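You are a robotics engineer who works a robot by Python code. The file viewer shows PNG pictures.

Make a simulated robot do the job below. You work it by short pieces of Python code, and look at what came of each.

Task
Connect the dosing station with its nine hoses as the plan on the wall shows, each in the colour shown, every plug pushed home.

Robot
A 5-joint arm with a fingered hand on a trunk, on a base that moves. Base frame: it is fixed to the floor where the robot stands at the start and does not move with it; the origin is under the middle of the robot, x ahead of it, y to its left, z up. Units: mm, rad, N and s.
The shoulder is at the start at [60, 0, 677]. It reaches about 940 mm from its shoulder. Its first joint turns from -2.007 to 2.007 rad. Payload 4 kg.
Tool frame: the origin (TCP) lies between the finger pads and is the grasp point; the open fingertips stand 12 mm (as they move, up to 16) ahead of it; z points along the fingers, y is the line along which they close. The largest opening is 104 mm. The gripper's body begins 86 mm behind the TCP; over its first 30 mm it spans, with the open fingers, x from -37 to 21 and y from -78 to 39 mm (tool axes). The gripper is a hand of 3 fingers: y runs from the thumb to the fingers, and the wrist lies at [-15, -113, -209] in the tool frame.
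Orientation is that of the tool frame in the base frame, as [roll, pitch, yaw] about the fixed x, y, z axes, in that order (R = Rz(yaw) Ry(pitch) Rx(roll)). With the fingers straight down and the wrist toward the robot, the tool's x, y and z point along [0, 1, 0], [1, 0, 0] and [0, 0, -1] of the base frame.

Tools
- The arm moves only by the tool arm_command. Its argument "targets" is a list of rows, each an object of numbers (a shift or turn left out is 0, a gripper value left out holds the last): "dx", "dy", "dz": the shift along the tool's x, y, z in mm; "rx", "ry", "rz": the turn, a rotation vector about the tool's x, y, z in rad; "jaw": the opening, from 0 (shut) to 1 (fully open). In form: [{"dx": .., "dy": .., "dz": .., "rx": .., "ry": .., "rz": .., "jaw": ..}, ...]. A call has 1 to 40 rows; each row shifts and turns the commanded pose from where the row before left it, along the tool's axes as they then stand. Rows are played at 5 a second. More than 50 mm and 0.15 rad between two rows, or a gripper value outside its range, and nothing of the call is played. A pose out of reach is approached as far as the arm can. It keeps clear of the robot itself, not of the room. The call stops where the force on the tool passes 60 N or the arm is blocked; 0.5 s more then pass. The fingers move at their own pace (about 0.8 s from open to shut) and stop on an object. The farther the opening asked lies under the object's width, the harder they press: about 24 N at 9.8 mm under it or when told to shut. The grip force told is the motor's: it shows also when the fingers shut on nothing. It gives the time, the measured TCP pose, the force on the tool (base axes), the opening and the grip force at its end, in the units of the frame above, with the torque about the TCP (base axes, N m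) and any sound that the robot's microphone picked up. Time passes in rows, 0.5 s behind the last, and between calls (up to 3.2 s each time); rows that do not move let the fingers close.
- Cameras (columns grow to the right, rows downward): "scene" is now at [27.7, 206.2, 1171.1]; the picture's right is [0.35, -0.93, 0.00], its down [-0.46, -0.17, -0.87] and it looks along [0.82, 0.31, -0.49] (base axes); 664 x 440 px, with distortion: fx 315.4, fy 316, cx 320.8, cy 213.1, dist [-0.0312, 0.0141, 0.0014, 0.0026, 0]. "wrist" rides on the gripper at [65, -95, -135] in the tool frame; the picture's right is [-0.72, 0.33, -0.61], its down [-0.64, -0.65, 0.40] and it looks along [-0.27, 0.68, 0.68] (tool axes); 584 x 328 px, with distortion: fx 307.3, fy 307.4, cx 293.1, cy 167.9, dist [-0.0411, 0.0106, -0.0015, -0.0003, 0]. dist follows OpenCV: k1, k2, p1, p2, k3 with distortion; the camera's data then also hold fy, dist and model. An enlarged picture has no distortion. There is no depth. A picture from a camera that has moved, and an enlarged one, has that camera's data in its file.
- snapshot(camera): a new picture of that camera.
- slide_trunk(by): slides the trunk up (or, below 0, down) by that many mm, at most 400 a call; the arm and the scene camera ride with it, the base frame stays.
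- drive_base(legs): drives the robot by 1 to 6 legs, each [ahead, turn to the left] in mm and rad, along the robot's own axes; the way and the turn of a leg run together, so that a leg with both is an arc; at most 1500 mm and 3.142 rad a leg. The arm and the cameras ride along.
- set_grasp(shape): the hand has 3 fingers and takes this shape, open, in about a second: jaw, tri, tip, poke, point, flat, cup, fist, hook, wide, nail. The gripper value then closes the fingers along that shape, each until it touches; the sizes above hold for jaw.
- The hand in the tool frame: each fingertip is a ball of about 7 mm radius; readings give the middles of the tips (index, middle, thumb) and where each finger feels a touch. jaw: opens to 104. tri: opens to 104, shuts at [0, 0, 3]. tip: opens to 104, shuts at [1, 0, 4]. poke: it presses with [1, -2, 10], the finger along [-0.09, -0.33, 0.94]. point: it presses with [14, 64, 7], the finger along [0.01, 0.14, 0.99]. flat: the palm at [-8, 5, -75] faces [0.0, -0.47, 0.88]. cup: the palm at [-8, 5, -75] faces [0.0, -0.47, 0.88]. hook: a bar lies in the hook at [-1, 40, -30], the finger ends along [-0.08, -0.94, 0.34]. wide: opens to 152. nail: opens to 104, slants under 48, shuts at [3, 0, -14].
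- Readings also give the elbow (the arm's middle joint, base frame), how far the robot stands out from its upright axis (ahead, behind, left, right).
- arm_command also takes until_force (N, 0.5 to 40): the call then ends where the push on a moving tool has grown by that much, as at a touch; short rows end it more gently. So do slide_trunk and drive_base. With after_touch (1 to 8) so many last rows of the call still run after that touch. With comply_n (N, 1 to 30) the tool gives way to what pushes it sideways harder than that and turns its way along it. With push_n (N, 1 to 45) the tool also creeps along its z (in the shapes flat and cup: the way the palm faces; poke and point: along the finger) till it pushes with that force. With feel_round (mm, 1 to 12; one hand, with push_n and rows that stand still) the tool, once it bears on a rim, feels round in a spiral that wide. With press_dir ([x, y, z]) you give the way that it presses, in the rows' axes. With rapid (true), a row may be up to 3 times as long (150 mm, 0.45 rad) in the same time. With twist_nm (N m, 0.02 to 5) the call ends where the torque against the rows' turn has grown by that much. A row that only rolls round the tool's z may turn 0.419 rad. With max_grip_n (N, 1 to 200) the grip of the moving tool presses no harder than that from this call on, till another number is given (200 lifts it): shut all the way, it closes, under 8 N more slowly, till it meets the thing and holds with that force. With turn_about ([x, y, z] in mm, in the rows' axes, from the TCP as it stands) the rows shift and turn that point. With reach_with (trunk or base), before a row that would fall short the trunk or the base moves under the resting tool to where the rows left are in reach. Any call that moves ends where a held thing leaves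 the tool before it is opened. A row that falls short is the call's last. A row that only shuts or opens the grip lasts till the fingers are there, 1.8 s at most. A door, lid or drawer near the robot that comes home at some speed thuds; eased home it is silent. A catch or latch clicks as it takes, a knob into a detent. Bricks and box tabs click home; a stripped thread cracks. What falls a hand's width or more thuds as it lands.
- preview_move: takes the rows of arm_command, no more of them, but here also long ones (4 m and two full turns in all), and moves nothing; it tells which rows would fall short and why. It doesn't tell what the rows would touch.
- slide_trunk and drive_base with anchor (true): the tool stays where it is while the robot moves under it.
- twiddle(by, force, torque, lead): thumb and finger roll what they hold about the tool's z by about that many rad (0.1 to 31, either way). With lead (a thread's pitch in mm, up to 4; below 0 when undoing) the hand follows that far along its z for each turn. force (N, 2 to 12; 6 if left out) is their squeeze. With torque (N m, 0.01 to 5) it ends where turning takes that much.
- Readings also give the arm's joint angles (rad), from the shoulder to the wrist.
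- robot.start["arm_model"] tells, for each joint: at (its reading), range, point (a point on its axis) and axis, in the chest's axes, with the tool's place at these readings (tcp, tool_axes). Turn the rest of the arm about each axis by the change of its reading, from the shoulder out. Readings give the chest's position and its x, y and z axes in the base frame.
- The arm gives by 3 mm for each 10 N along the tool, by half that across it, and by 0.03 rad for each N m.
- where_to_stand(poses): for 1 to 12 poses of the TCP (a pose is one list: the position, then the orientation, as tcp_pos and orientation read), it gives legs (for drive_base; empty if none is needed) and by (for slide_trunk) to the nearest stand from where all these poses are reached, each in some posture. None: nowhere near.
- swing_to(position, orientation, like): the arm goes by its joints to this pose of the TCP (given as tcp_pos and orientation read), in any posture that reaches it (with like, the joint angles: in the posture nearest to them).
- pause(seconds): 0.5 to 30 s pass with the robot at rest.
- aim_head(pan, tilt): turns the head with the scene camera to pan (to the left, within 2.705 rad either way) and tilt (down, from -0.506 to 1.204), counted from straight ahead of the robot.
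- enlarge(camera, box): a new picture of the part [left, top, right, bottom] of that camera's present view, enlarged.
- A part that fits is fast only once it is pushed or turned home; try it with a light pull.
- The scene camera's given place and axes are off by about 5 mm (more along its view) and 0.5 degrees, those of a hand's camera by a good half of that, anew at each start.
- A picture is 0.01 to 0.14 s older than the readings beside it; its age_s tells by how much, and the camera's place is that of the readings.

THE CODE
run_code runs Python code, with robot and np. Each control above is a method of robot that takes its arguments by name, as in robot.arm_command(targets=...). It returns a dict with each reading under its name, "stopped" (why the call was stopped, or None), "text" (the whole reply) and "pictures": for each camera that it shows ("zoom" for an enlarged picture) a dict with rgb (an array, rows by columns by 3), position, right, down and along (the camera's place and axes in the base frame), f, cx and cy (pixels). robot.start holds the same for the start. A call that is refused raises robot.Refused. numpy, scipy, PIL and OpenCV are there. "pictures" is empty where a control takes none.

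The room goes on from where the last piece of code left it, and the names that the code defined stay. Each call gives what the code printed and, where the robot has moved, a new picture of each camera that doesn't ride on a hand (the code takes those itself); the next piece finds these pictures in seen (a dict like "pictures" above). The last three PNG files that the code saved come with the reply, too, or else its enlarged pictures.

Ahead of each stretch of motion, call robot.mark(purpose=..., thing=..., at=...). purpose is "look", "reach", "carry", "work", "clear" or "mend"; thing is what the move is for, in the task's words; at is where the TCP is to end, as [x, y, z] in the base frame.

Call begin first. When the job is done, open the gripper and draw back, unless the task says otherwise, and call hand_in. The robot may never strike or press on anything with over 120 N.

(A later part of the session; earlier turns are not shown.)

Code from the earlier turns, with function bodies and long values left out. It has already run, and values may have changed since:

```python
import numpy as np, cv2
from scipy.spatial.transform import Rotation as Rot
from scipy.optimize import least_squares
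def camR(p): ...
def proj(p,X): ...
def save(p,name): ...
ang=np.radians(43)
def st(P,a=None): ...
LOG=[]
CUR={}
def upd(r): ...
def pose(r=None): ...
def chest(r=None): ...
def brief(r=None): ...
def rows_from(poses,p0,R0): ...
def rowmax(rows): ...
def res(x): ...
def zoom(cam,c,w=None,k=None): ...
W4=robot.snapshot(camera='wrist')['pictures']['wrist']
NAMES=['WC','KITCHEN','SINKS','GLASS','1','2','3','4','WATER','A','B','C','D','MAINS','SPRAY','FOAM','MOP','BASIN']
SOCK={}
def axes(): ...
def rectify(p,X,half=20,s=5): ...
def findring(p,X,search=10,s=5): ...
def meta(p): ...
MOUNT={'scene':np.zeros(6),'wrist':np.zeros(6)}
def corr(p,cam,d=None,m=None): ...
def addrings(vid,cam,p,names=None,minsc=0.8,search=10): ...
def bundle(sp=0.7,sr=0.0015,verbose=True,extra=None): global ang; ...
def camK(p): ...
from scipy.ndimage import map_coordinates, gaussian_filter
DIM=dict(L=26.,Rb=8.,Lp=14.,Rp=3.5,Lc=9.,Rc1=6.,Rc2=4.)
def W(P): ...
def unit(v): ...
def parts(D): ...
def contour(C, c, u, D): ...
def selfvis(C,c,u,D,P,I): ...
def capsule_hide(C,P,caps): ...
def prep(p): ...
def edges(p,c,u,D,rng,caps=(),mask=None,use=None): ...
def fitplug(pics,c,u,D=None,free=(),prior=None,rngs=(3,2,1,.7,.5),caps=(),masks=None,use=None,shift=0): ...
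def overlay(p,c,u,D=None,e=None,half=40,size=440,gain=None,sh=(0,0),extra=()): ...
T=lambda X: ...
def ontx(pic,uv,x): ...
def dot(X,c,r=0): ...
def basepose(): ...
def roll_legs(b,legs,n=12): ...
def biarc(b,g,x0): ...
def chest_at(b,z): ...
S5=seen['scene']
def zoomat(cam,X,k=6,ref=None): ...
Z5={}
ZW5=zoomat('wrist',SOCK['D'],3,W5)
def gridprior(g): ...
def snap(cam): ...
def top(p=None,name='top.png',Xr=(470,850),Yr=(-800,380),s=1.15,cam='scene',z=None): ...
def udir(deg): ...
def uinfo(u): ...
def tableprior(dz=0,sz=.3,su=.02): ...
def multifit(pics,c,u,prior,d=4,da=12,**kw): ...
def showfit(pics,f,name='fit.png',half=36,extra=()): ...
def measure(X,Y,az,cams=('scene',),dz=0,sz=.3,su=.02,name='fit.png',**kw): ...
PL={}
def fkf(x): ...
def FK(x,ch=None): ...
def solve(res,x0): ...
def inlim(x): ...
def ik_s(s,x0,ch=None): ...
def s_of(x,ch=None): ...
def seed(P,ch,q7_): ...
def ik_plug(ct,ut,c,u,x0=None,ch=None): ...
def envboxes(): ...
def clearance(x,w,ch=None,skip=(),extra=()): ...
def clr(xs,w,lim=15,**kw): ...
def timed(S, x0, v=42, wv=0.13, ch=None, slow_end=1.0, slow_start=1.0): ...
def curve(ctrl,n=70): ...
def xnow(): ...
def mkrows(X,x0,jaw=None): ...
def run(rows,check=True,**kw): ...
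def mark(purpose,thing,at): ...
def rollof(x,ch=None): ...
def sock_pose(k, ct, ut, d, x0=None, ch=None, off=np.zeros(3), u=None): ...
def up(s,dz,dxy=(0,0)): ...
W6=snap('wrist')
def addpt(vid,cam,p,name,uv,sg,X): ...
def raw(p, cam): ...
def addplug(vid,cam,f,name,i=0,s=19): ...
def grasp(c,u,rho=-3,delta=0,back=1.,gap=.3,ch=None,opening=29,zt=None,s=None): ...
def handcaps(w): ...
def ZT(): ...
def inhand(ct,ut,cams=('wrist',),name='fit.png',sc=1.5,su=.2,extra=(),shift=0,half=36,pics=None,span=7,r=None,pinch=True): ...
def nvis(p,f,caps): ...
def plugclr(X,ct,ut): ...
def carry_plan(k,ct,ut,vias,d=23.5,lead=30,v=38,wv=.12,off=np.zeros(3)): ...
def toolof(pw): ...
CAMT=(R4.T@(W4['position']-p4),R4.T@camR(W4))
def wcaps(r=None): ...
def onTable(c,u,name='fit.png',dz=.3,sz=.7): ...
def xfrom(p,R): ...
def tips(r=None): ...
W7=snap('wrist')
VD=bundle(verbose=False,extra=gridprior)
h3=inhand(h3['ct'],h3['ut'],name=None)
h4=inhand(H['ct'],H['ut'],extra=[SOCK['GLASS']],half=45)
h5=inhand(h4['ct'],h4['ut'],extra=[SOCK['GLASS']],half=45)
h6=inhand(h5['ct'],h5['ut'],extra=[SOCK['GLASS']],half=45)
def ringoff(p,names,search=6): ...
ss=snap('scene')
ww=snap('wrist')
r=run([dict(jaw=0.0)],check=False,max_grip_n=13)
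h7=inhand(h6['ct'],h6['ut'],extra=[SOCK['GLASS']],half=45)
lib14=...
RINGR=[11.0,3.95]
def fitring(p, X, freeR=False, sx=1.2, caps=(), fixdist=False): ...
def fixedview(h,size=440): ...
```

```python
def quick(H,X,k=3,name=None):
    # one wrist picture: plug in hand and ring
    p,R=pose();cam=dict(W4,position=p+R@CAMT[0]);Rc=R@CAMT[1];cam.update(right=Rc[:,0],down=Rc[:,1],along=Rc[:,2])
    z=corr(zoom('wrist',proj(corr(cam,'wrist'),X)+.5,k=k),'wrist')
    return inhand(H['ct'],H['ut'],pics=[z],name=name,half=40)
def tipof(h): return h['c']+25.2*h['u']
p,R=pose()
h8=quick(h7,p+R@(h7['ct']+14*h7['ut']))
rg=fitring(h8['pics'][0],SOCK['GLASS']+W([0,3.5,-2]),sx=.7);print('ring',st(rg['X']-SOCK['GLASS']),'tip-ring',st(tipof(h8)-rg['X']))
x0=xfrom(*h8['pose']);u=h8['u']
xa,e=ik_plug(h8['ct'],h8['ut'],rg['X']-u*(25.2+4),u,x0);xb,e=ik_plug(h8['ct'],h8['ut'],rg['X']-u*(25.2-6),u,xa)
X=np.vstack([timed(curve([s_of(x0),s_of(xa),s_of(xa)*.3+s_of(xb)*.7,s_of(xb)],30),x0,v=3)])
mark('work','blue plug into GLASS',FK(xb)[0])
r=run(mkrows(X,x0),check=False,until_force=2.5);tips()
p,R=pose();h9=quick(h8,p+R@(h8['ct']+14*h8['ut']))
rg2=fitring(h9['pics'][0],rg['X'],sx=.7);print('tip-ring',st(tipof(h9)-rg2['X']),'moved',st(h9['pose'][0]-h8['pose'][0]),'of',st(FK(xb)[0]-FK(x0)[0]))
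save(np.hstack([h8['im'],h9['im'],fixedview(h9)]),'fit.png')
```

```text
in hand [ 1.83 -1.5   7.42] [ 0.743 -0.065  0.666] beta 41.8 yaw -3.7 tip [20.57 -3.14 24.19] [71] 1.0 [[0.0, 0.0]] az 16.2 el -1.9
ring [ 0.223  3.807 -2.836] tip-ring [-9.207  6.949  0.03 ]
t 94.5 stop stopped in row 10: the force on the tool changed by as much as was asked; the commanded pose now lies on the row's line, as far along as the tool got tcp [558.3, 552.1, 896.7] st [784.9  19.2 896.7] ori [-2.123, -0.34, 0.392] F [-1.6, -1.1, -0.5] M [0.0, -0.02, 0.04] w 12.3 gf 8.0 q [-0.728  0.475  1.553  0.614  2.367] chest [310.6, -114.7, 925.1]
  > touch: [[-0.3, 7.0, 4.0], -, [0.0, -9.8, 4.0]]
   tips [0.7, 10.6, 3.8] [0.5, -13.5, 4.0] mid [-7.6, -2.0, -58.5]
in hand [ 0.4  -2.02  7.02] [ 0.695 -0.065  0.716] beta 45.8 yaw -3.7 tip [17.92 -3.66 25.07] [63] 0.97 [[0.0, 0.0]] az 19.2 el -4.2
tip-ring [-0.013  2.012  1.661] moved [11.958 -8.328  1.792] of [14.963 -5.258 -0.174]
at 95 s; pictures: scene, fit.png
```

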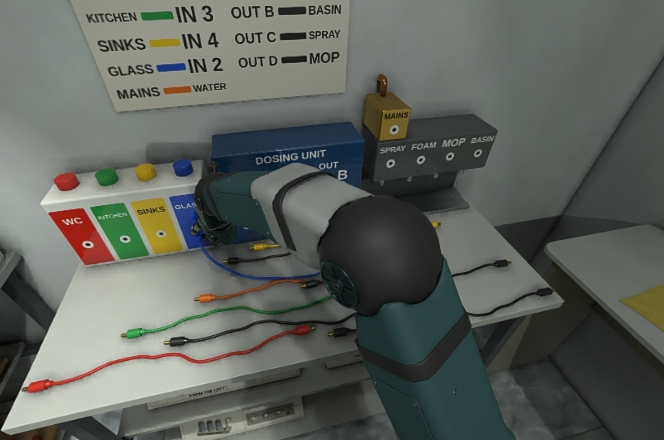

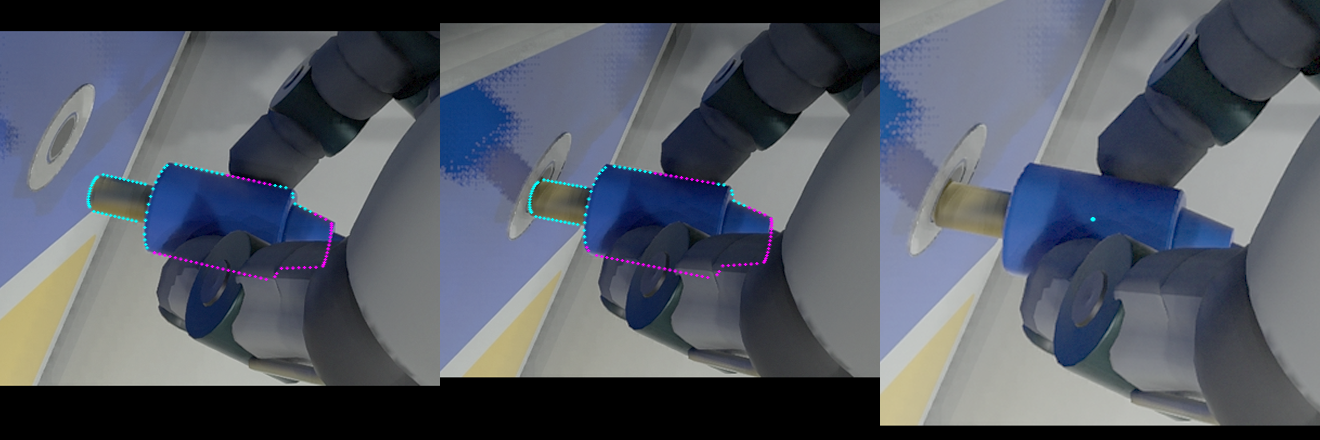

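```python
def closeup(h,X,half=16,size=660,extra=()):
    return overlay(h['pics'][0],X,h['u'],dict(DIM,L=.1,Rb=.1,Lp=.1,Rp=.05,Lc=.1,Rc1=.05,Rc2=.05),half=half,size=size,gain=.5,extra=extra)
save(np.hstack([closeup(h8,rg['X']),closeup(h9,rg2['X'],extra=[tipof(h9)])]),'a.png');print(rg2['n'],st(rg2['X']-SOCK['GLASS']))
```

```text
68 [ 1.088  2.1   -3.58 ]
at 95 s; pictures: a.png
```

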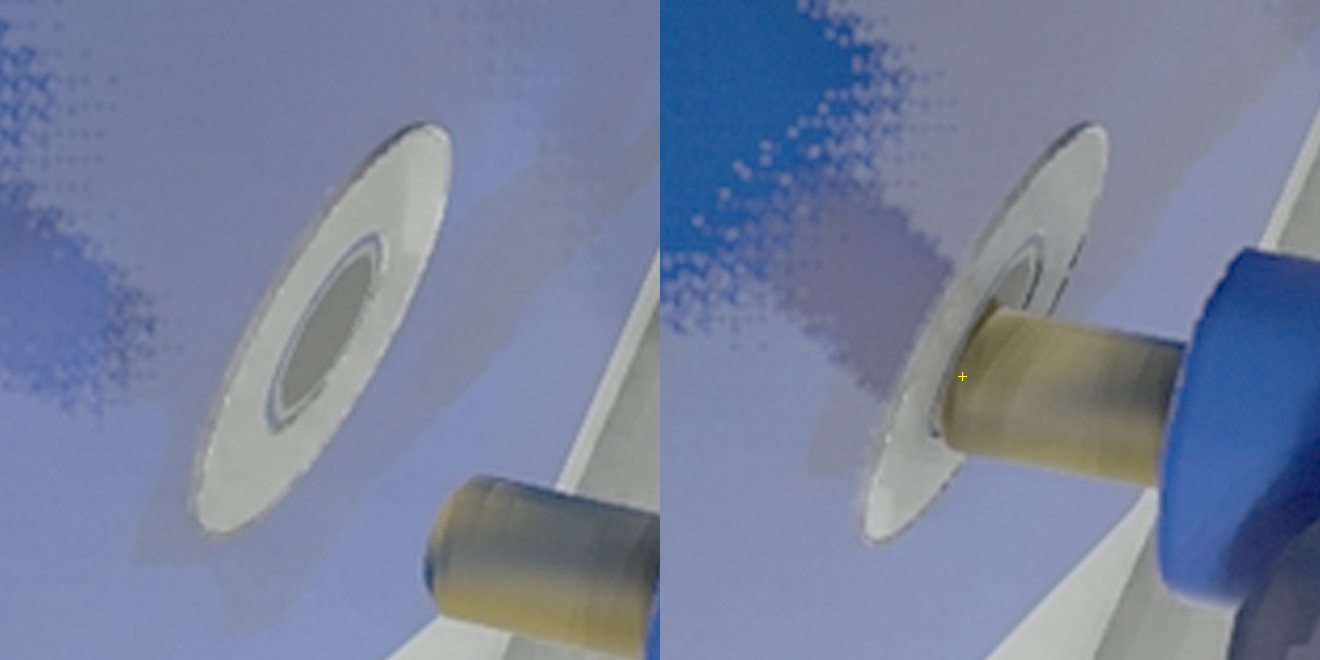

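```python
x0=xfrom(*h9['pose']);n=axes()[0];u=h9['u']
x1,e=ik_plug(h9['ct'],h9['ut'],h9['c']-6*n,u,x0)
x2,e=ik_plug(h9['ct'],h9['ut'],rg2['X']-n*(25.2+6),udir(-3),x1);print(x2,e,clr(x2,14,20),rollof(x2))
X=timed(curve([s_of(x0),s_of(x1),s_of(x2)],30),x0,v=6,wv=.1)
r=run(mkrows(X,x0),check=False);tips()
p,R=pose();h10=quick(h9,p+R@(h9['ct']+14*h9['ut']))
rg3=fitring(h10['pics'][0],rg2['X'],sx=.7);print('tip-ring',st(tipof(h10)-rg3['X']))
save(np.hstack([h10['im'],fixedview(h10)]),'fit.png')
```

```text
[-0.777  0.414  1.77   0.259  2.903] 2.2737367544323206e-13 {} 74.40033943098496
t 96.2 stop stopped in row 7: the held thing left the tool; the commanded pose is now the measured one tcp [550.2, 550.8, 894.7] st [778.2  23.8 894.7] ori [-1.965, -0.279, 0.142] F [-1.4, -0.1, -0.1] M [0.0, -0.02, 0.01] w 0.0 gf 1.8 q [-0.754  0.429  1.679  0.44   2.628] chest [310.5, -114.7, 925.1]
  > stopped in row 7: the held thing left the tool; the commanded pose is now the measured one
   tips [2.3, 5.0, 4.4] [0.3, -8.3, 1.9] mid [-8.5, -4.4, -47.3]
in hand [-0.34 -2.86  7.52] [ 0.867 -0.165  0.47 ] beta 28.5 yaw -9.5 tip [21.51 -7.01 19.38] [23] 0.35 [[0.0, 0.0]] az -4.5 el 12.1
tip-ring [-5.657 -3.276  5.739]
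at 96 s; pictures: scene, fit.png
```

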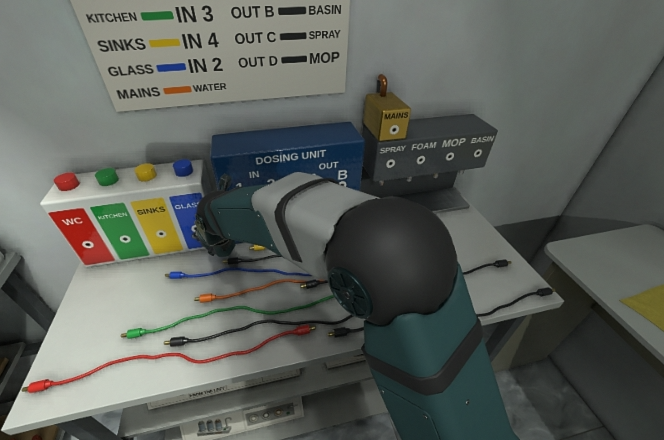

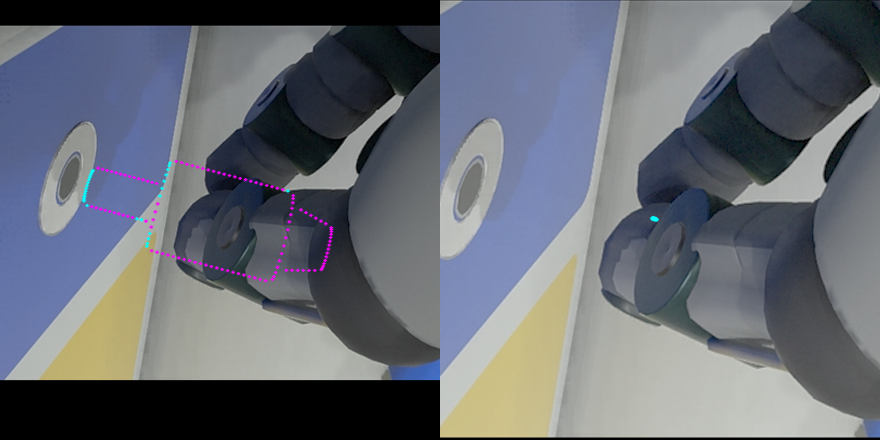

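```python
import time
t=time.time();h=inhand(h3['ct'],h3['ut'],pics=h4['pics'],name=None);print('multi',time.time()-t)
t=time.time();f=fitplug(h4['pics'],h4['c'],h4['u'],caps=wcaps(CUR,*h4['pose']));print('one',time.time()-t)
t=time.time();fitring(h4['pics'][0],SOCK['GLASS']);print('ring',time.time()-t)
x0=xnow();t=time.time();X=timed(curve([s_of(x0),up(s_of(x0),20)],30),x0,v=5);print('timed',time.time()-t)
t=time.time();z=zoom('wrist',(280,220),k=3);print('zoom',time.time()-t)
t=time.time();z=snap('wrist');print('snap',time.time()-t)
import os;print(os.cpu_count())
fs=measure(742,90,80,dz=.3)
top(Xr=(560,850),Yr=(-250,200),s=2.5)
```

```text
in hand [ 1.16 -0.95  3.87] [ 0.795 -0.058  0.604] beta 37.2 yaw -3.4 tip [21.19 -2.42 19.08] [60] 0.98 [[0.0, 0.0]] az 12.2 el 0.5
multi 4.047945261001587
one 0.6786444187164307
ring 0.27605319023132324
timed 0.22716355323791504
zoom 1.2355313301086426
snap 0.8175978660583496
2
plug [736.2  86.1 830. ] az 77.1 el -1.5 [107] [[0.0, 0.0]]
at 96 s; pictures: fit.png, top.png
```

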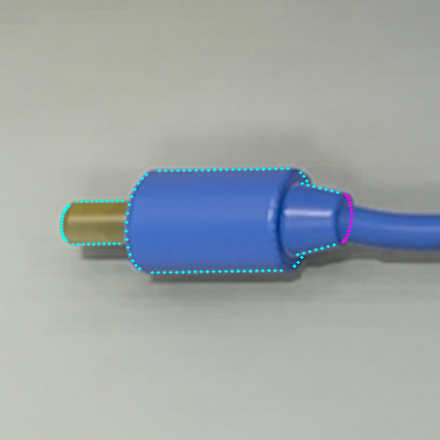

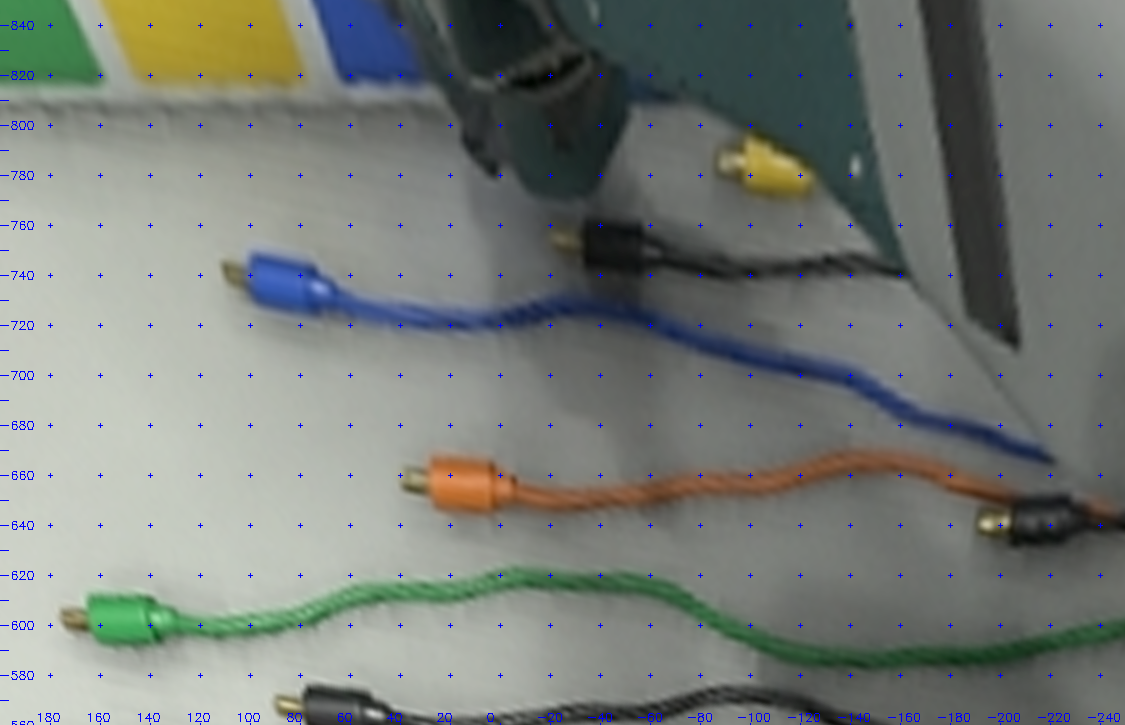

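```python
lib15='''
class Cam:
    def __init__(s,p):
        s.p=p;s.R=camR(p);s.C=np.array(p['position'],float);s.f=p['f'];s.c=np.array([p['cx']-.5,p['cy']-.5]);assert 'dist' not in p
        rgb=np.asarray(p['rgb']);s.H,s.W=rgb.shape[:2]
        s.im=cv2.GaussianBlur(np.sqrt(rgb.astype(np.float32)/255+.003)*255,(0,0),.7)
    def pr(s,P):
        X=(P-s.C)@s.R;return s.f*X[...,:2]/X[...,2:]+s.c
    def jac(s,P,n):
        # d(n.uv)/dP
        X=(P-s.C)@s.R;g=np.c_[n,-(n*X[:,:2]).sum(1)/X[:,2]]*(s.f/X[:,2:]);return g@s.R.T
    def samp(s,Q): return cv2.remap(s.im,Q[...,0].astype(np.float32),Q[...,1].astype(np.float32),cv2.INTER_LINEAR,borderMode=cv2.BORDER_REPLICATE)
    def search(s,P,T,O,r,mode='col'):
        uv=s.pr(P);t=s.pr(P+.1*T)-uv;t/=np.linalg.norm(t,axis=1)[:,None];n=np.c_[-t[:,1],t[:,0]]
        n*=np.where(((s.pr(P+.1*O)-uv)*n).sum(1)<0,-1,1)[:,None]
        st_=.25 if r<5 else .5;k=int(round(1.5/st_));o=np.arange(-r-1.5,r+1.51,st_);Q=uv[:,None]+o[None,:,None]*n[:,None]
        pf=(s.samp(Q)+s.samp(Q+1.3*t[:,None])+s.samp(Q-1.3*t[:,None]))/3
        g=pf[:,k:]-pf[:,:-k];oo=(o[k:]+o[:-k])/2
        if mode=='col':
            m=g.mean(2);sc=np.sqrt(m**2+3*((g-m[...,None])**2).sum(2))
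        else:
            mn=pf.min(2);sc=np.maximum(mn[:,:-k]-mn[:,k:],0)
        j=(sc*np.exp(-.5*(oo/(r*.8))**2)).argmax(1);best=sc[np.arange(len(j)),j]
        w=np.maximum(sc-.6*best[:,None],0)*(np.abs(oo[None]-oo[j][:,None])<1.3);off=(w*oo).sum(1)/np.maximum(w.sum(1),1e-9)
        ok=(best>4)&(j>0)&(j<len(oo)-1)&(uv[:,0]>3)&(uv[:,0]<s.W-4)&(uv[:,1]>3)&(uv[:,1]<s.H-4)
        return uv,n,off,ok,np.minimum(best/15,1)
def caphide(C,P,caps):
    # distance of each ray piece (P towards C) from each capsule
    V=C-P;V/=np.linalg.norm(V,axis=1)[:,None];hid=np.zeros(len(P),bool)
    for a,b,r in caps:
        ab=b-a;L2=max(ab@ab,1e-9);w=P-a;vb=V@ab;den=np.maximum(L2-vb*vb,1e-9)
        k=np.clip((w@ab-vb*(w*V).sum(1))/den,0,1);t=np.maximum(((a+k[:,None]*ab-P)*V).sum(1),0)
        k=np.clip((P+t[:,None]*V-a)@ab/L2,0,1);hid|=np.linalg.norm(P+t[:,None]*V-a-k[:,None]*ab,axis=1)<r
    return hid
def gn(J,e,w,Jp,ep,it=4):
    x=np.zeros(J.shape[1])
    for i in range(it):
        z=(e-J@x)*w;ww=.36*w*w/(1+z*z);A=(J*ww[:,None]).T@J+Jp.T@Jp;x=np.linalg.solve(A,(J*ww[:,None]).T@e+Jp.T@ep)
    return x,A
def trackplug(cams,c0,u0,Sc,su,caps,starts,face=None,uprior=None):
    # Sc: 3x3 root information of the centre's prior
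    vis=[];uprior=u0 if uprior is None else uprior
    def visib(cam,c,u):
        P,T,O,I=contour(cam.C,c,u,DIM);v=selfvis(cam.C,c,u,DIM,P,I)&(I!=6)&~caphide(cam.C,P,caps)
        if face is not None: v&=(P-face)@axes()[0]<-.8
        return v
    vis=[visib(cam,c0,u0) for cam in cams]
    def step(c,u,rng):
        b1=unit(np.cross(u,cams[0].C-c));b2=np.cross(u,b1);Js=[];es=[];ws=[];E=[];inl=0
        for cam,v in zip(cams,vis):
            P,T,O,I=contour(cam.C,c,u,DIM);ppm=cam.f/((c-cam.C)@cam.R[:,2])
            uv,n,off,ok,w=cam.search(P,T,O,max(2,rng*ppm));ok&=v;g=cam.jac(P,n);s=(P-c)@u;rp=P-c-s[:,None]*u
            J=np.c_[g,s*(g@b1)-(rp@b1)*(g@u),s*(g@b2)-(rp@b2)*(g@u)]
            Js.append(J[ok]);es.append(off[ok]);ws.append((w/max(.6,.15*ppm)/max(1,rng))[ok]);good=ok&(np.abs(off)<max(1,.25*ppm));inl+=(w*good).sum();E.append(dict(ok=good))
        Jp=np.zeros((5,5));Jp[:3,:3]=Sc;Jp[3,3]=Jp[4,4]=1/su
        x,A=gn(np.vstack(Js),np.concatenate(es),np.concatenate(ws),Jp,np.r_[Sc@(c0-c),(uprior-u)@b1/su,(uprior-u)@b2/su])
        return c+x[:3],unit(u+x[3]*b1+x[4]*b2),inl,E
    cand=[]
    for c,u in starts:
        for rng in(2.2,1.3,.8): c,u,inl,E=step(c,u,rng)
        cand.append((inl,c,u))
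        if sum(e['ok'].sum() for e in E)>.85*sum(v.sum() for v in vis): break
    inl,c,u=max(cand,key=lambda a:a[0]);vis=[visib(cam,c,u) for cam in cams]
    for rng in(1,.7,.5,.5): c,u,inl,E=step(c,u,rng)
    n_=[int(e['ok'].sum()) for e in E]
    return dict(c=c,u=u,D=DIM,E=E,sh=np.zeros((len(cams),2)),inl=n_,frac=sum(n_)/max(1,sum(v.sum() for v in vis)),pics=[cam.p for cam in cams])
_th=np.linspace(0,2*np.pi,90,endpoint=False)
def trackring(cam,X0,caps=(),sg=(1,2,1.5),r=11.02):
    n,l,z=axes();D=np.cos(_th)[:,None]*l+np.sin(_th)[:,None]*z;T=np.cross(n,D);Sp=np.array([n,l,z])/np.array(sg)[:,None]
    v=~caphide(cam.C,X0+r*D,caps) if len(caps) else np.ones(90,bool);ppm=cam.f/((X0-cam.C)@cam.R[:,2])
    def step(X,rng):
        P=X+r*D;uv,nn,off,ok,w=cam.search(P,T,D,max(2,rng*ppm),'ring');ok&=v
        x,A=gn(cam.jac(P,nn)[ok],off[ok],(w/max(.5,.08*ppm)/max(1,2*rng))[ok],Sp,Sp@(X0-X));good=ok&(np.abs(off)<1)
        return X+x,(w*good).sum(),good
    cand=[];e1=unit(np.cross(cam.C-X0,n));e2=unit(np.cross(e1,cam.C-X0))
    for a,b in[(0,0),(2.5,0),(-2.5,0),(0,1.5),(0,-1.5),(2.5,1.5),(-2.5,1.5),(2.5,-1.5),(-2.5,-1.5)]:
        X=X0+a*e1+b*e2
        for rng in(1.8,1,.6,.5): X,sc,good=step(X,rng)
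        cand.append((sc,X,good))
        if good.sum()>.85*v.sum(): break
    sc,X,good=max(cand,key=lambda a:a[0]);v=~caphide(cam.C,X+r*D,caps) if len(caps) else v
    for rng in(.5,.4): X,sc,good=step(X,rng)
    return dict(X=X,n=int(good.sum()),of=int(v.sum()),pts=(X+r*D)[good])
def wzoom(X,k=4):
    p,R=pose();Rc=R@CAMT[1];cam=dict(meta(W4),position=p+R@CAMT[0],right=Rc[:,0],down=Rc[:,1],along=Rc[:,2])
    return zoom('wrist',proj(corr(cam,'wrist'),X)+.5,k=k)
def see(z,H,k=None,ring0=None,sc=(1.2,1.,.7),su=.1,face=None,r=None,show=True):
    p,R=toolof(z);cam=Cam(corr(z,'wrist'));caps=wcaps(r or CUR,p,R);c=p+R@H['ct'];u=R@H['ut']
    y=unit(R[:,1]-(R[:,1]@u)*u);d=np.cross(u,y);Sc=np.array([u,y,d])/np.array(sc)[:,None]
    b=unit(np.cross(u,cam.C-c));b2=np.cross(u,b)
    starts=[(c+dc*b+da*u,unit(u+a*b+a2*b2)) for dc,da,a,a2 in[(0,0,0,0),(0,0,.09,0),(0,0,-.09,0),(0,2,0,0),(0,-2,0,0),(1.5,0,0,0),(-1.5,0,0,0),(0,0,.18,.1),(0,0,-.18,.1),(0,0,.18,-.1),(0,0,-.18,-.1)]]
    f=trackplug([cam],c,u,Sc,su,caps,starts,face);f.update(pose=(p,R),ct=R.T@(f['c']-p),ut=R.T@f['u'],cam=cam,raw=z)
    s='in hand %s beta %.1f yaw %.1f %s inl %s %.2f'%(f['ct'].round(2),np.degrees(np.arctan2(f['ut'][2],abs(f['ut'][0]))),np.degrees(np.arcsin(f['ut'][1])),uinfo(f['u']),f['inl'],f['frac'])
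    if k:
        pc=[(f['c']+11.8*f['u'],f['c']+22*f['u'],4.3),(f['c']-5*f['u'],f['c']+6*f['u'],10.5)]
        f['ring']=rg=trackring(cam,SOCK[k] if ring0 is None else ring0,caps+pc);f['err']=st(f['c']+25.2*f['u']-rg['X'])
        s+=' | ring %s %d/%d | tip-ring %s'%(st(rg['X']-SOCK[k]).round(1),rg['n'],rg['of'],f['err'].round(1))
    if show: print(s)
    return f
def pic(f,half=38,size=440):
    ex=[f['ring']['X']] if 'ring' in f else [];p=f['pics'][0];c=f['c']
    im=overlay(p,c,f['u'],DIM,f['E'][0],half=half,size=size,gain=.55,extra=ex)
    if ex:
        uc=proj(p,c);s=size/(2*half*p['f']/((c-p['position'])@p['along']))
        for q in proj(p,f['ring']['pts'])[::2] if len(f['ring']['pts']) else []: cv2.circle(im,tuple(int(round(v*8)) for v in (q-uc)*s+size/2),7,(255,80,0),-1,cv2.LINE_AA,3)
    return im
def pics(fs,name='fit.png',**kw): save(np.hstack([pic(f,**kw) for f in fs]),name)
'''
exec(lib15)
rr=[l for l in LOG if abs(l['t']-64.4)<.05][0];out=[]
for h,H0 in[(h4,h3),(h7,h4),(h8,h7),(h9,h8)]:
    z=dict(raw(h['pics'][0],'wrist'),rgb=h['pics'][0]['rgb']);t=time.time();out.append(see(z,H0,'GLASS',r=rr));print(round(time.time()-t,2))
pics(out,size=330)
```

```text
in hand [ 1.1  -0.81  4.06] beta 37.1 yaw -3.5 az 12.3 el 0.7 inl [73] 0.99 | ring [-0.4  3.1 -0.7] 78/90 | tip-ring [-10.3   3.4  -0.1]
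0.1
in hand [ 1.72 -2.36  5.26] beta 41.2 yaw -5.2 az 16.5 el -0.3 inl [82] 1.00 | ring [-0.2  3.3 -1.4] 78/90 | tip-ring [-10.    6.6   1. ]
0.09
in hand [ 1.92 -1.69  7.13] beta 41.9 yaw -3.6 az 16.2 el -2.0 inl [71] 1.00 | ring [-0.1  3.4 -1.7] 80/90 | tip-ring [-8.9  7.2 -0.9]
0.05
in hand [ 0.5  -2.15  6.79] beta 45.9 yaw -3.7 az 19.2 el -4.2 inl [68] 0.96 | ring [ 0.8  1.3 -2.1] 54/78 | tip-ring [0.3 2.7 0.4]
0.23
at 96 s; pictures: fit.png
```

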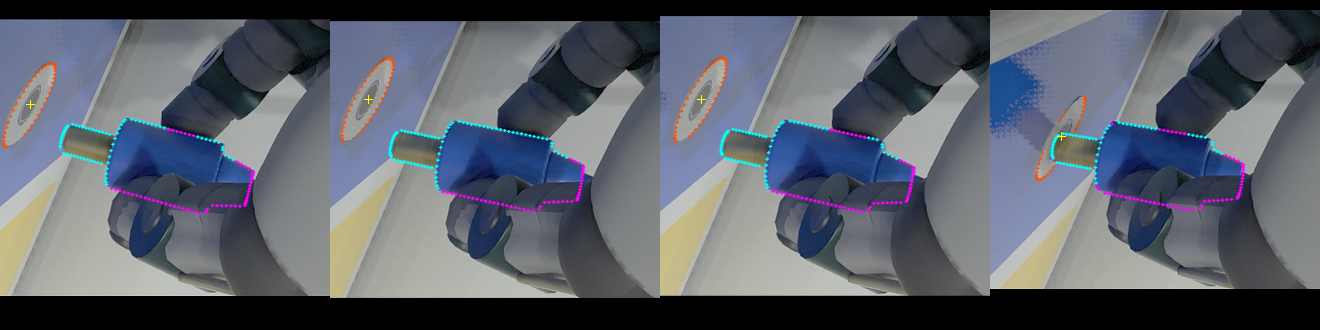

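```python
lib16='''
def plan_base(g,x0s=None,wd=.01,wt=3,free_h=0):
    b=basepose();best=None
    for x0 in x0s or ([[-200,-.6],[200,.6]],[[-200,.6],[200,-.6]],[[-100,-1.2],[-50,1.2]],[[100,1.2],[50,-1.2]],[[100,-1.2],[50,1.2]],[[-100,1.2],[-50,-1.2]]):
        def res(x):
            e=roll_legs(b,x.reshape(-1,2),1)[-1];j=e[:2]+60*np.array([np.cos(e[2]),np.sin(e[2])])
            return np.r_[(j-g[:2])*10,(e[2]-g[2])*(free_h or 3000),x[::2]*wd,x[1::2]*wt]
        s=least_squares(res,np.array(x0,float).ravel(),x_scale=np.tile([100,.3],len(x0)));legs=s.x.reshape(-1,2);P=roll_legs(b,legs,8)
        c=s.cost+(1e3 if P[:,0].max()>178 or P[:,0].min()<-130 else 0)
        if best is None or c<best[0]: best=(c,legs,P)
    c,legs,P=best;print('legs',legs.round(2).tolist(),'end',P[-1,:2].round(),np.degrees(P[-1,2]).round(),'X',P[:,0].min().round(),P[:,0].max().round(),'head',np.degrees(P[:,2].min()).round(),np.degrees(P[:,2].max()).round(),'cost',round(c,1))
    return legs,P
def ride_clr(x,P,w=26,z=None):
    z=z or chest()[0][2];best={}
    for b in P:
        for k,(d,n) in clearance(x,w,ch=chest_at(b,z)).items():
            if d<best.get(k,(60,))[0]: best[k]=(round(float(d)),str(n))
    return best
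'''
exec(lib16)
bL=fs
legs,P=plan_base([208,-115,np.radians(-10)],free_h=8)
ch2=chest_at(P[-1],925.1)
for dl in(0,4):
    g=grasp(bL['c'],bL['u'],delta=dl,gap=0,opening=26,ch=ch2);xs,e=sock_pose('GLASS',g['ct'],g['ut'],0,ch=ch2);print(g,clr(g['x'],26,25,ch=ch2),xs,rollof(xs,ch2).round(),clr(xs,14,25,ch=ch2))
for dl in(0,-6,-10):
    g_=grasp(PL['yR']['c'],PL['yR']['u'],delta=dl,gap=0,opening=26,ch=ch2);xs,e=sock_pose('SINKS',g_['ct'],g_['ut'],0,ch=ch2);print(g_,clr(g_['x'],26,25,ch=ch2),xs,rollof(xs,ch2).round(),clr(xs,14,25,ch=ch2))
xt=ik_s(up(s_of(g['x'],ch2),110,(-50,-20)),g['x'],ch2);print(xt,ride_clr(xt,P),st(FK(xt)[0]))
```

```text
legs [[-346.53, 0.62], [391.87, 0.16]] end [ 157. -146.] 31.0 X -193.0 157.0 head -13.0 31.0 cost 1032.2
{'x': array([0.248, 0.296, 2.06 , 0.016, 0.679]), 's': np.float64(1.0), 'ut': array([ 0.888, -0.   ,  0.46 ]), 'ct': array([ 1.012, -0.   ,  4.12 ]), 'beta': np.float64(27.4), 'h': [0.3, 0.3], 'ok': True} {'table': (-0.3, 'ttip', 0)} [0.349 0.362 1.671 0.725 2.087] 45.0 {'bottles': (4.0, 'ttip', 0), 'unit': (18.9, 'cam', 0)}
{'x': array([0.245, 0.304, 2.024, 0.078, 0.588]), 's': np.float64(1.0), 'ut': array([0.918, 0.   , 0.396]), 'ct': array([ 1.122, -0.   ,  3.911]), 'beta': np.float64(23.3), 'h': [0.1, 0.1], 'ok': True} {'table': (-0.5, 'ttip', 0)} [0.351 0.392 1.607 0.815 2.032] 43.0 {'bottles': (4.0, 'ttip', 0), 'unit': (19.5, 'cam', 0)}
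{'x': array([ 1.218,  0.679,  1.444,  0.148, -0.882]), 's': np.float64(-1.0), 'ut': array([-0.784,  0.   ,  0.621]), 'ct': array([ 1.142, -0.   ,  6.314]), 'beta': np.float64(38.4), 'h': [2.6, 3.1], 'ok': True} {'table': (0.3, 'ttip', 0), 'tray': (13.5, 'mid', 0)} [ 0.124  0.436  1.553  0.578 -1.523] 29.0 {'bottles': (3.7, 'ttip', 0)}
{'x': array([ 1.225,  0.709,  1.352,  0.286, -0.738]), 's': np.float64(-1.0), 'ut': array([-0.858, -0.   ,  0.513]), 'ct': array([0.699, 0.   , 6.304]), 'beta': np.float64(30.9), 'h': [2.5, 2.9], 'ok': True} {'table': (0.2, 'ttip', 0), 'tray': (14.0, 'mid', 0)} [ 0.126  0.502  1.415  0.759 -1.452] 30.0 {'bottles': (3.7, 'ttip', 0)}
{'x': array([ 1.23 ,  0.727,  1.302,  0.355, -0.647]), 's': np.float64(-1.0), 'ut': array([-0.894,  0.   ,  0.448]), 'ct': array([ 0.427, -0.   ,  6.206]), 'beta': np.float64(26.6), 'h': [2.4, 2.8], 'ok': True} {'table': (0.0, 'ttip', 0), 'tray': (14.2, 'mid', 0)} [ 0.128  0.546  1.329  0.864 -1.412] 30.0 {'bottles': (3.7, 'ttip', 0)}
[ 0.253 -0.004  2.063  0.347  0.588] {} [ 670.94  -519.62   943.269]
at 96 s; pictures: none, as the robot has not moved
```

```python
lib17='''
def plan_base(g,via,wt=3,free_h=3000):
    # three legs: swing to the lane's heading, run, swing to the end heading
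    b=basepose();d=np.array(g[:2])-b[:2];dist=d@[np.cos(via),np.sin(via)]
    def res(x):
        legs=x.reshape(-1,2);P=roll_legs(b,legs,2);e=P[-1];j=e[:2]+60*np.array([np.cos(e[2]),np.sin(e[2])])
        return np.r_[(j-g[:2])*10,(e[2]-g[2])*free_h,x[0]*.3,x[4]*.3,x[3]*100,x[1]*.1]
    s=least_squares(res,[0,via-b[2],dist,0,0,g[2]-via],x_scale=np.tile([100,.3],3));legs=s.x.reshape(-1,2);legs[[0,2],0]=0;legs[1,1]=0;P=roll_legs(b,legs,8)
    print('legs',legs.round(2).tolist(),'end',P[-1,:2].round(),np.degrees(P[-1,2]).round(),'X',P[:,0].min().round(),P[:,0].max().round())
    return legs,P
def drive(legs):
    r=upd(robot.drive_base(legs=[[float(a),float(t)] for a,t in legs if abs(a)>1 or abs(t)>.01]));brief();b=basepose();print('base',b[:2].round(),np.degrees(b[2]).round(1),'J1',(b[:2]+60*np.array([np.cos(b[2]),np.sin(b[2])])).round());return r
def look_at(P):
    c,Rc=chest();d=Rc.T@(np.array(P)-c)-[-20,180,510];return dict(pan=float(np.arctan2(d[1],d[0])),tilt=float(np.arctan2(-d[2],np.hypot(d[0],d[1]))))
'''
exec(lib17)
legs,P=plan_base([208,-115,np.radians(-40)],np.radians(-90))
ch2=chest_at(P[-1],925.1)
g=grasp(bL['c'],bL['u'],delta=0,gap=0,opening=26,ch=ch2)
xt=ik_s(up(s_of(g['x'],ch2),130,(-70,-25)),g['x'],ch2);print(xt,ride_clr(xt,P),st(FK(xt)[0]))
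x0=xnow();s0=s_of(x0);s1=s_of(xt);v1=up(s0,20,(-70,0))
X=timed(curve([s0,v1,s1],60),x0,v=42,wv=.14);print(len(X),clr(X,26,30))
mark('mend','blue hose, left plug',s1[:3])
run(mkrows(X,x0,26),max_grip_n=200)
mark('reach','blue hose, left plug',FK(xt,ch2)[0])
drive(legs)
upd(robot.aim_head(**look_at(W([720,-170,880]))))
```

```text
legs [[0.0, -1.4], [-220.43, 0.0], [0.0, 0.94]] end [162. -76.] -40.0 X 147.0 162.0
[-0.991 -0.103  2.128  0.347  0.679] {} [537.061  49.943 963.191]
20 {'bottles': (28.7, 'ttip', 0)}
t 100.6 stop None tcp [356.7, 403.3, 964.7] st [536.2  49.  964.7] ori [-3.141, -0.45, 2.557] F [0.9, 0.5, -1.1] M [0.01, 0.02, -0.01] w 25.5 gf 0.1 q [-0.988 -0.105  2.129  0.349  0.677] chest [310.6, -114.6, 925.1]
t 108.2 stop None tcp [443.6, 492.1, 963.7] st [660.3  54.1 963.7] ori [-3.14, -0.449, 2.097] F [-0.9, 0.7, -0.7] M [0.01, -0.01, -0.03] w 25.5 gf 0.1 q [-0.99  -0.103  2.129  0.349  0.674] chest [169.9, 49.4, 924.8]
base [158. -81.] -39.9 J1 [ 204. -119.]
at 109 s; pictures: scene
```

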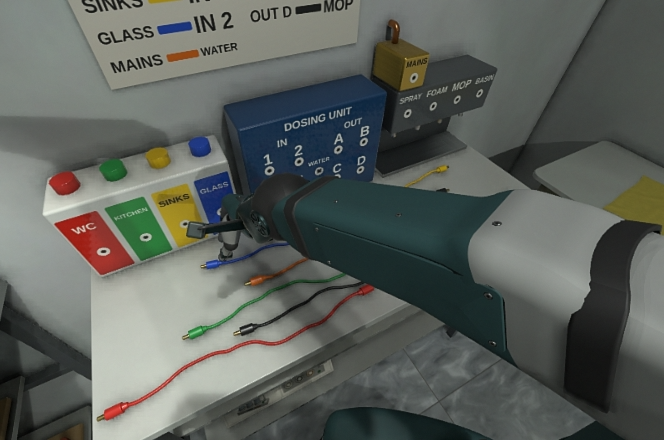

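```python
def addview(vid,cam,targets,k,names=None):
    ref=snap(cam);o=[]
    for X in targets: o+=addrings(vid,cam,zoomat(cam,X,k,ref),names,minsc=.88,search=6)
    print(vid,o)
addview('s8','scene',[(SOCK['KITCHEN']+SOCK['SINKS'])/2,SOCK['A'],SOCK['FOAM']],4)
addview('w8','wrist',[SOCK['KITCHEN'],SOCK['WC']],3)
for nm,h in(('w9a',h4),('w9b',h10)):
    z=dict(raw(h['pics'][0],'wrist'),rgb=h['pics'][0]['rgb']);print(addrings(nm,'wrist',z,['GLASS'],minsc=.8,search=7))
VD=bundle(verbose=False,extra=gridprior);S_=np.array([1,1,1,1e3,1e3,1e3])
print(MOUNT['wrist']*S_,MOUNT['scene']*S_,st(SOCK['WATER']),np.degrees(ang));print({k:(v*S_).round(1).tolist() for k,v in VD.items()})
g=grasp(bL['c'],bL['u'],delta=2,gap=0,opening=26);print(g)
x0=xnow();s0=s_of(x0);sg=s_of(g['x'])
X=timed(curve([s0,up(sg,70,(-10,0)),up(sg,14)],60),x0,v=38,wv=.14);print(len(X),clr(X,26,20))
run(mkrows(X,x0))
fw=onTable(bL['c'],bL['u'],dz=0)
```

```text
s8 ['WC', 'KITCHEN', '1', '2', 'WATER', 'A', 'B', 'D', 'SPRAY', 'B', 'MAINS', 'SPRAY', 'FOAM', 'MOP', 'BASIN']
w8 ['WC', 'KITCHEN', 'SINKS', 'WC', 'KITCHEN']
['GLASS']
['GLASS']
[-0.704 -2.839 -0.542 -1.951 -1.693 -2.908] [ 0.245  1.991 -6.99   4.061 -0.64  -5.742] [ 812.509 -209.856  920.938] 43.293318400064926
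{'s0': [0.1, -0.0, 0.0, 0.0, -0.2, -0.0], 's1': [0.7, 0.2, -0.0, 0.7, -0.1, -0.1], 's3': [-0.0, 0.1, 0.0, 0.1, -0.2, 0.5], 's4': [0.0, 0.0, 0.1, -0.1, -0.1, -0.1], 's5': [-0.2, -0.2, 0.1, -0.2, 0.2, 0.2], 's8': [-0.3, -0.1, 0.3, -0.3, -0.0, 0.2], 'w0': [-0.2, -0.1, -0.1, -0.4, 0.6, 0.3], 'w5': [-0.3, 0.3, 0.4, -0.1, 0.2, 0.8], 'w6': [0.6, -0.3, -0.1, -1.3, -1.2, -0.1], 'w7': [-0.3, 0.3, -0.6, -0.1, 0.5, -1.2], 'w8': [-0.4, 0.1, 0.1, 0.2, 0.3, 0.3], 'w9a': [1.1, -0.5, -0.3, -0.5, -0.7, -0.3], 'w9b': [-0.4, 0.1, 0.1, 0.2, 0.3, 0.2]}
{'x': array([-1.002,  0.311,  2.024,  0.053,  0.639]), 's': np.float64(1.0), 'ut': array([ 0.902, -0.   ,  0.431]), 'ct': array([1.007, 0.   , 4.157]), 'beta': np.float64(25.6), 'h': [0.4, 0.3], 'ok': True}
8 {'table': (13.6, 'ttip', 7)}
t 111.4 stop None tcp [478.1, 565.4, 847.6] st [735.7  83.7 847.6] ori [3.139, -0.422, 2.135] F [0.6, -0.5, -1.0] M [0.0, 0.02, -0.02] w 25.5 gf 0.0 q [-1.002  0.286  2.014  0.086  0.639] chest [169.9, 49.4, 924.8]
plug by wrist [735.5  85.8 829.8] az 76.8 el -2.4 [83] of 88 shift [-0.7 -0.1 -0.2] pose noise [-0.4 -1.7 -0.3]
at 111 s; pictures: scene, fit.png
```

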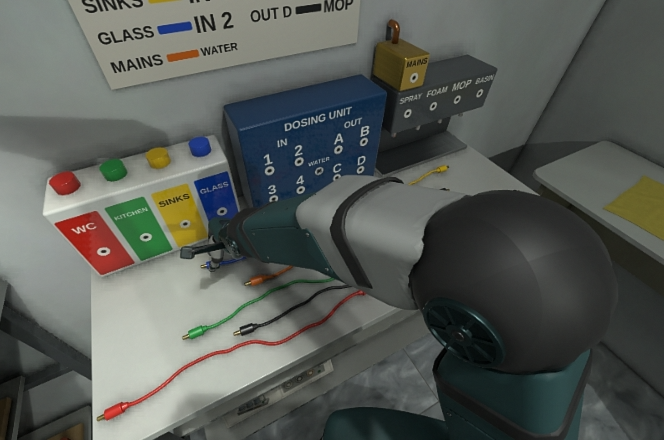

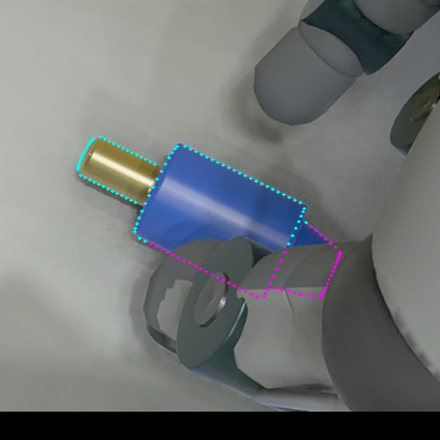

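```python
lib18='''
def descend(g,ps,below=2.):
    sg=s_of(g['x']);x0=xfrom(*ps);X=timed(curve([s_of(x0),up(sg,-below)],12),x0,v=6)
    r=run(mkrows(X,x0),until_force=3);p,R=pose();print('   at touch',st(p-sg[:3]).round(1));return r
def pinch(cmd=4.3,push=3):
    p,R=pose();dn=[float(v) for v in R.T@[0,0,-1]]
    r=run([dict(),dict(jaw=cmd/104)],check=False,push_n=push,press_dir=dn,max_grip_n=200);tips();return r
def held(): 
    t=CUR.get('touch');return bool(t) and t[0] is not None and t[2] is not None
def tiprows(f,X0,offs,u=None,x0=None):
    # rows that put the pin's tip at X0+o*n for each o, the plug along u
    n=axes()[0];u=n if u is None else u;ch=chest();x0=xfrom(*f['pose']) if x0 is None else x0;x=x0;X=[]
    for o in offs:
        x1,e=ik_plug(f['ct'],f['ut'],X0+o*n-25.2*u,u,x,ch);assert e<.1 and inlim(x1),(x1,e)
        m=int(np.ceil(Rot.from_matrix(FK(x,ch)[1].T@FK(x1,ch)[1]).magnitude()/.13))
        for i in range(1,m):
            a=i/m;p,R=FK(x,ch);ua=R@f['ut'];ta=p+R@f['ct']+25.2*ua;uu=unit(ua*(1-a)+u*a)
            X.append(ik_plug(f['ct'],f['ut'],ta*(1-a)+(X0+o*n)*a-25.2*uu,uu,x,ch)[0])
        X.append(x1);x=x1
    return mkrows(X,x0)
def look(H,k,**kw):
    p,R=pose();return see(wzoom(p+R@(H['ct']+13*H['ut']),kw.pop('zk',4)),H,k,**kw)
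'''
exec(lib18)
g=grasp(fw['c'],fw['u'],delta=2,gap=0,opening=26)
mark('reach','blue hose, left plug',FK(g['x'])[0])
descend(g,fw['pose']);pinch()
f0=look(dict(ct=g['ct']+[0,-2.5,0],ut=g['ut']),None,sc=(2,2,1));F=[f0]
if held() and f0['frac']>.7:
    x0,X=carry_plan('GLASS',f0['ct'],f0['ut'],[([730,82,885],.03),([690,45,900],.6)],d=20.5,lead=45,v=40,wv=.14)
    rows=mkrows(X,x0);assert 'every row' in robot.preview_move(targets=rows)['text']
    mark('carry','blue hose, left plug to GLASS',FK(X[-1])[0])
    run(rows,check=False);tips()
    f1=look(f0,'GLASS',su=.15);F.append(f1)
    if held() and f1['frac']>.7 and f1['ring']['n']>40:
        mark('work','blue plug into GLASS',FK(X[-1])[0]+20*axes()[0])
        run(tiprows(f1,f1['ring']['X'],[-3.5,-1,2,5,8,10]),check=False,until_force=4);tips()
        f2=look(f1,'GLASS',face=SOCK['GLASS']);F.append(f2)
pics(F)
```

```text
t 113.4 stop stopped in row 6: the force on the tool changed by as much as was asked; the commanded pose now lies on the row's line, as far along as the tool got tcp [476.8, 566.1, 832.7] st [735.2  85.1 832.7] ori [3.141, -0.422, 2.134] F [1.2, -0.4, 0.9] M [-0.01, -0.01, 0.0] w 25.4 gf 0.0 q [-1.004  0.312  2.026  0.047  0.641] chest [169.9, 49.3, 924.8]
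  > touch: [-, -, [-5.7, -22.8, 11.3]]
   at touch [ 0.2  1.8 -0.7]
t 115.1 stop None tcp [477.3, 566.9, 831.7] st [736.1  85.3 831.7] ori [3.141, -0.422, 2.134] F [-0.9, 1.1, 3.5] M [-0.06, 0.09, -0.01] w 16.2 gf 24.2 q [-1.004  0.314  2.028  0.044  0.642] chest [169.7, 49.3, 924.8]
  > mean force: [-0.3, -0.23, 2.06]
  > touch: [[2.1, 9.5, 2.9], -, [-0.2, -9.4, 3.1]]
   tips [2.8, 11.9, 2.6] [0.0, -12.8, 1.9] mid [-8.0, -3.0, -57.0]
in hand [2.18 0.24 3.38] beta 24.4 yaw -2.8 az 81.8 el -0.2 inl [75] 0.93
rows 16 lim True path {'table': (4.6, 'ttip', 0)} pin gap 7.3 home {'bottles': (4.0, 'ttip', 0), 'unit': (17.6, 'cam', 0)} roll 44.0 q [-0.903  0.414  1.571  0.846  2.093]
t 118.8 stop None tcp [545.6, 552.2, 896.1] st [775.8  27.8 896.1] ori [-2.336, -0.265, 0.415] F [-0.1, 0.7, 0.5] M [-0.03, 0.01, -0.01] w 15.2 gf 23.9 q [-0.909  0.356  1.662  0.815  2.103] chest [169.9, 49.4, 924.8]
  > touch: [[1.4, 9.6, 2.8], -, [1.1, -8.3, 2.6]]
   tips [0.5, 11.6, 2.8] [1.8, -13.0, 2.4] mid [-8.0, -3.3, -58.5]
in hand [2.25 0.28 3.38] beta 27.1 yaw -0.9 az 0.4 el -3.6 inl [70] 0.91 | ring [-0.4  1.3 -1.6] 82/90 | tip-ring [-8.5 -1.  -1.1]
t 121.3 stop stopped in row 6: the force on the tool changed by as much as was asked; the commanded pose now lies on the row's line, as far along as the tool got tcp [554.8, 563.4, 897.0] st [790.2  29.6 897. ] ori [-2.297, -0.319, 0.4] F [2.2, 1.3, 1.3] M [0.03, -0.02, 0.04] w 15.2 gf 24.7 q [-0.908  0.363  1.672  0.731  2.107] chest [170.1, 49.5, 924.8]
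  > touch: [[1.2, 8.9, 2.9], -, [2.1, -8.5, 3.0]]
   tips [0.5, 11.6, 2.8] [2.0, -12.9, 1.3] mid [-8.0, -3.3, -58.5]
in hand [2.86 0.39 3.56] beta 26.2 yaw -0.3 az -1.1 el 0.2 inl [43] 0.88 | ring [-0.5  1.6 -2.9] 63/78 | tip-ring [ 6.5 -0.5  1.8]
at 121 s; pictures: scene, fit.png
```

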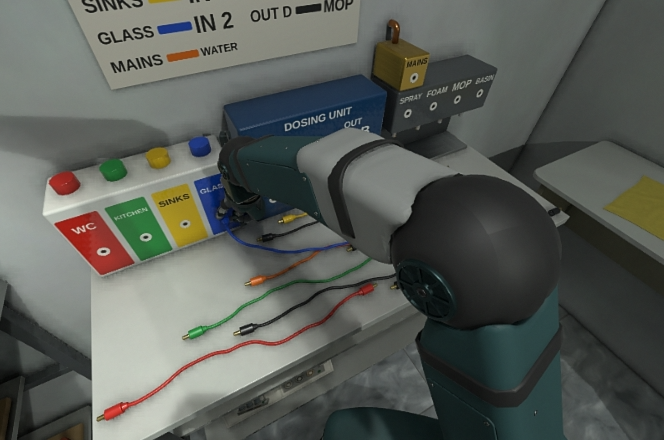

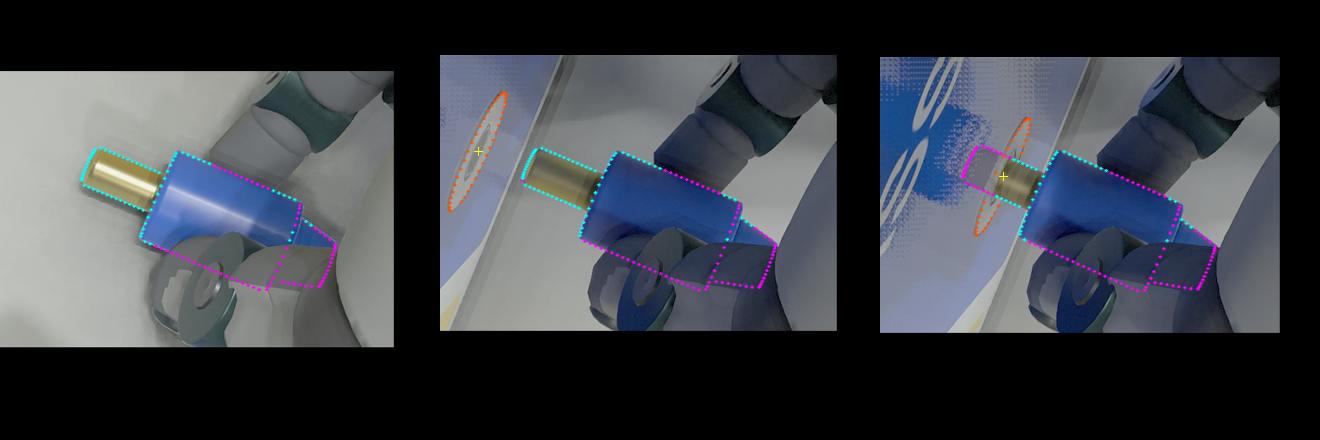

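```python
def straight(d,step=1.5,dirw=None):
    # rows along the sockets' axis, keeping the plug's direction
    x0=xnow();p,R=FK(x0);n=axes()[0] if dirw is None else dirw;ut=R.T@axes()[0];N=max(1,int(np.ceil(abs(d)/step)));X=[];x=x0;ch=chest()
    for i in range(1,N+1):
        x,e=ik_plug(np.zeros(3),ut,p+n*d*i/N,axes()[0],x,ch);X.append(x)
    return mkrows(X,x0)
r=run(straight(11),check=False,until_force=16);tips();print(r['text'].split('head pan')[-1])
f3=look(f2,'GLASS',face=SOCK['GLASS'],sc=(2,1,.7));pics([f2,f3],size=660)
```

```text
t 123.8 stop stopped in row 8: the force on the tool changed by as much as was asked; the commanded pose now lies on the row's line, as far along as the tool got tcp [557.0, 564.3, 895.7] st [792.4  28.8 895.7] ori [-2.303, -0.314, 0.401] F [-5.4, -5.0, 1.6] M [0.03, 0.0, 0.02] w 15.6 gf 24.1 q [-0.904  0.377  1.653  0.745  2.103] chest [169.5, 48.9, 924.8]
  > touch: [[1.1, 8.1, 1.8], -, [0.7, -8.2, 1.8]]
   tips [0.5, 11.6, 2.8] [-0.9, -12.5, 1.5] mid [-8.0, -3.3, -58.5]
, tilt: [0.218, 0.819]
stopped in row 8: the force on the tool changed by as much as was asked; the commanded pose now lies on the row's line, as far along as the tool got
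in hand [1.39 0.34 2.71] beta 25.1 yaw -2.9 az 0.1 el 2.5 inl [40] 0.87 | ring [-0.1  0.7 -3. ] 54/78 | tip-ring [ 7.  -0.5  1.8]
at 124 s; pictures: scene, fit.png
```

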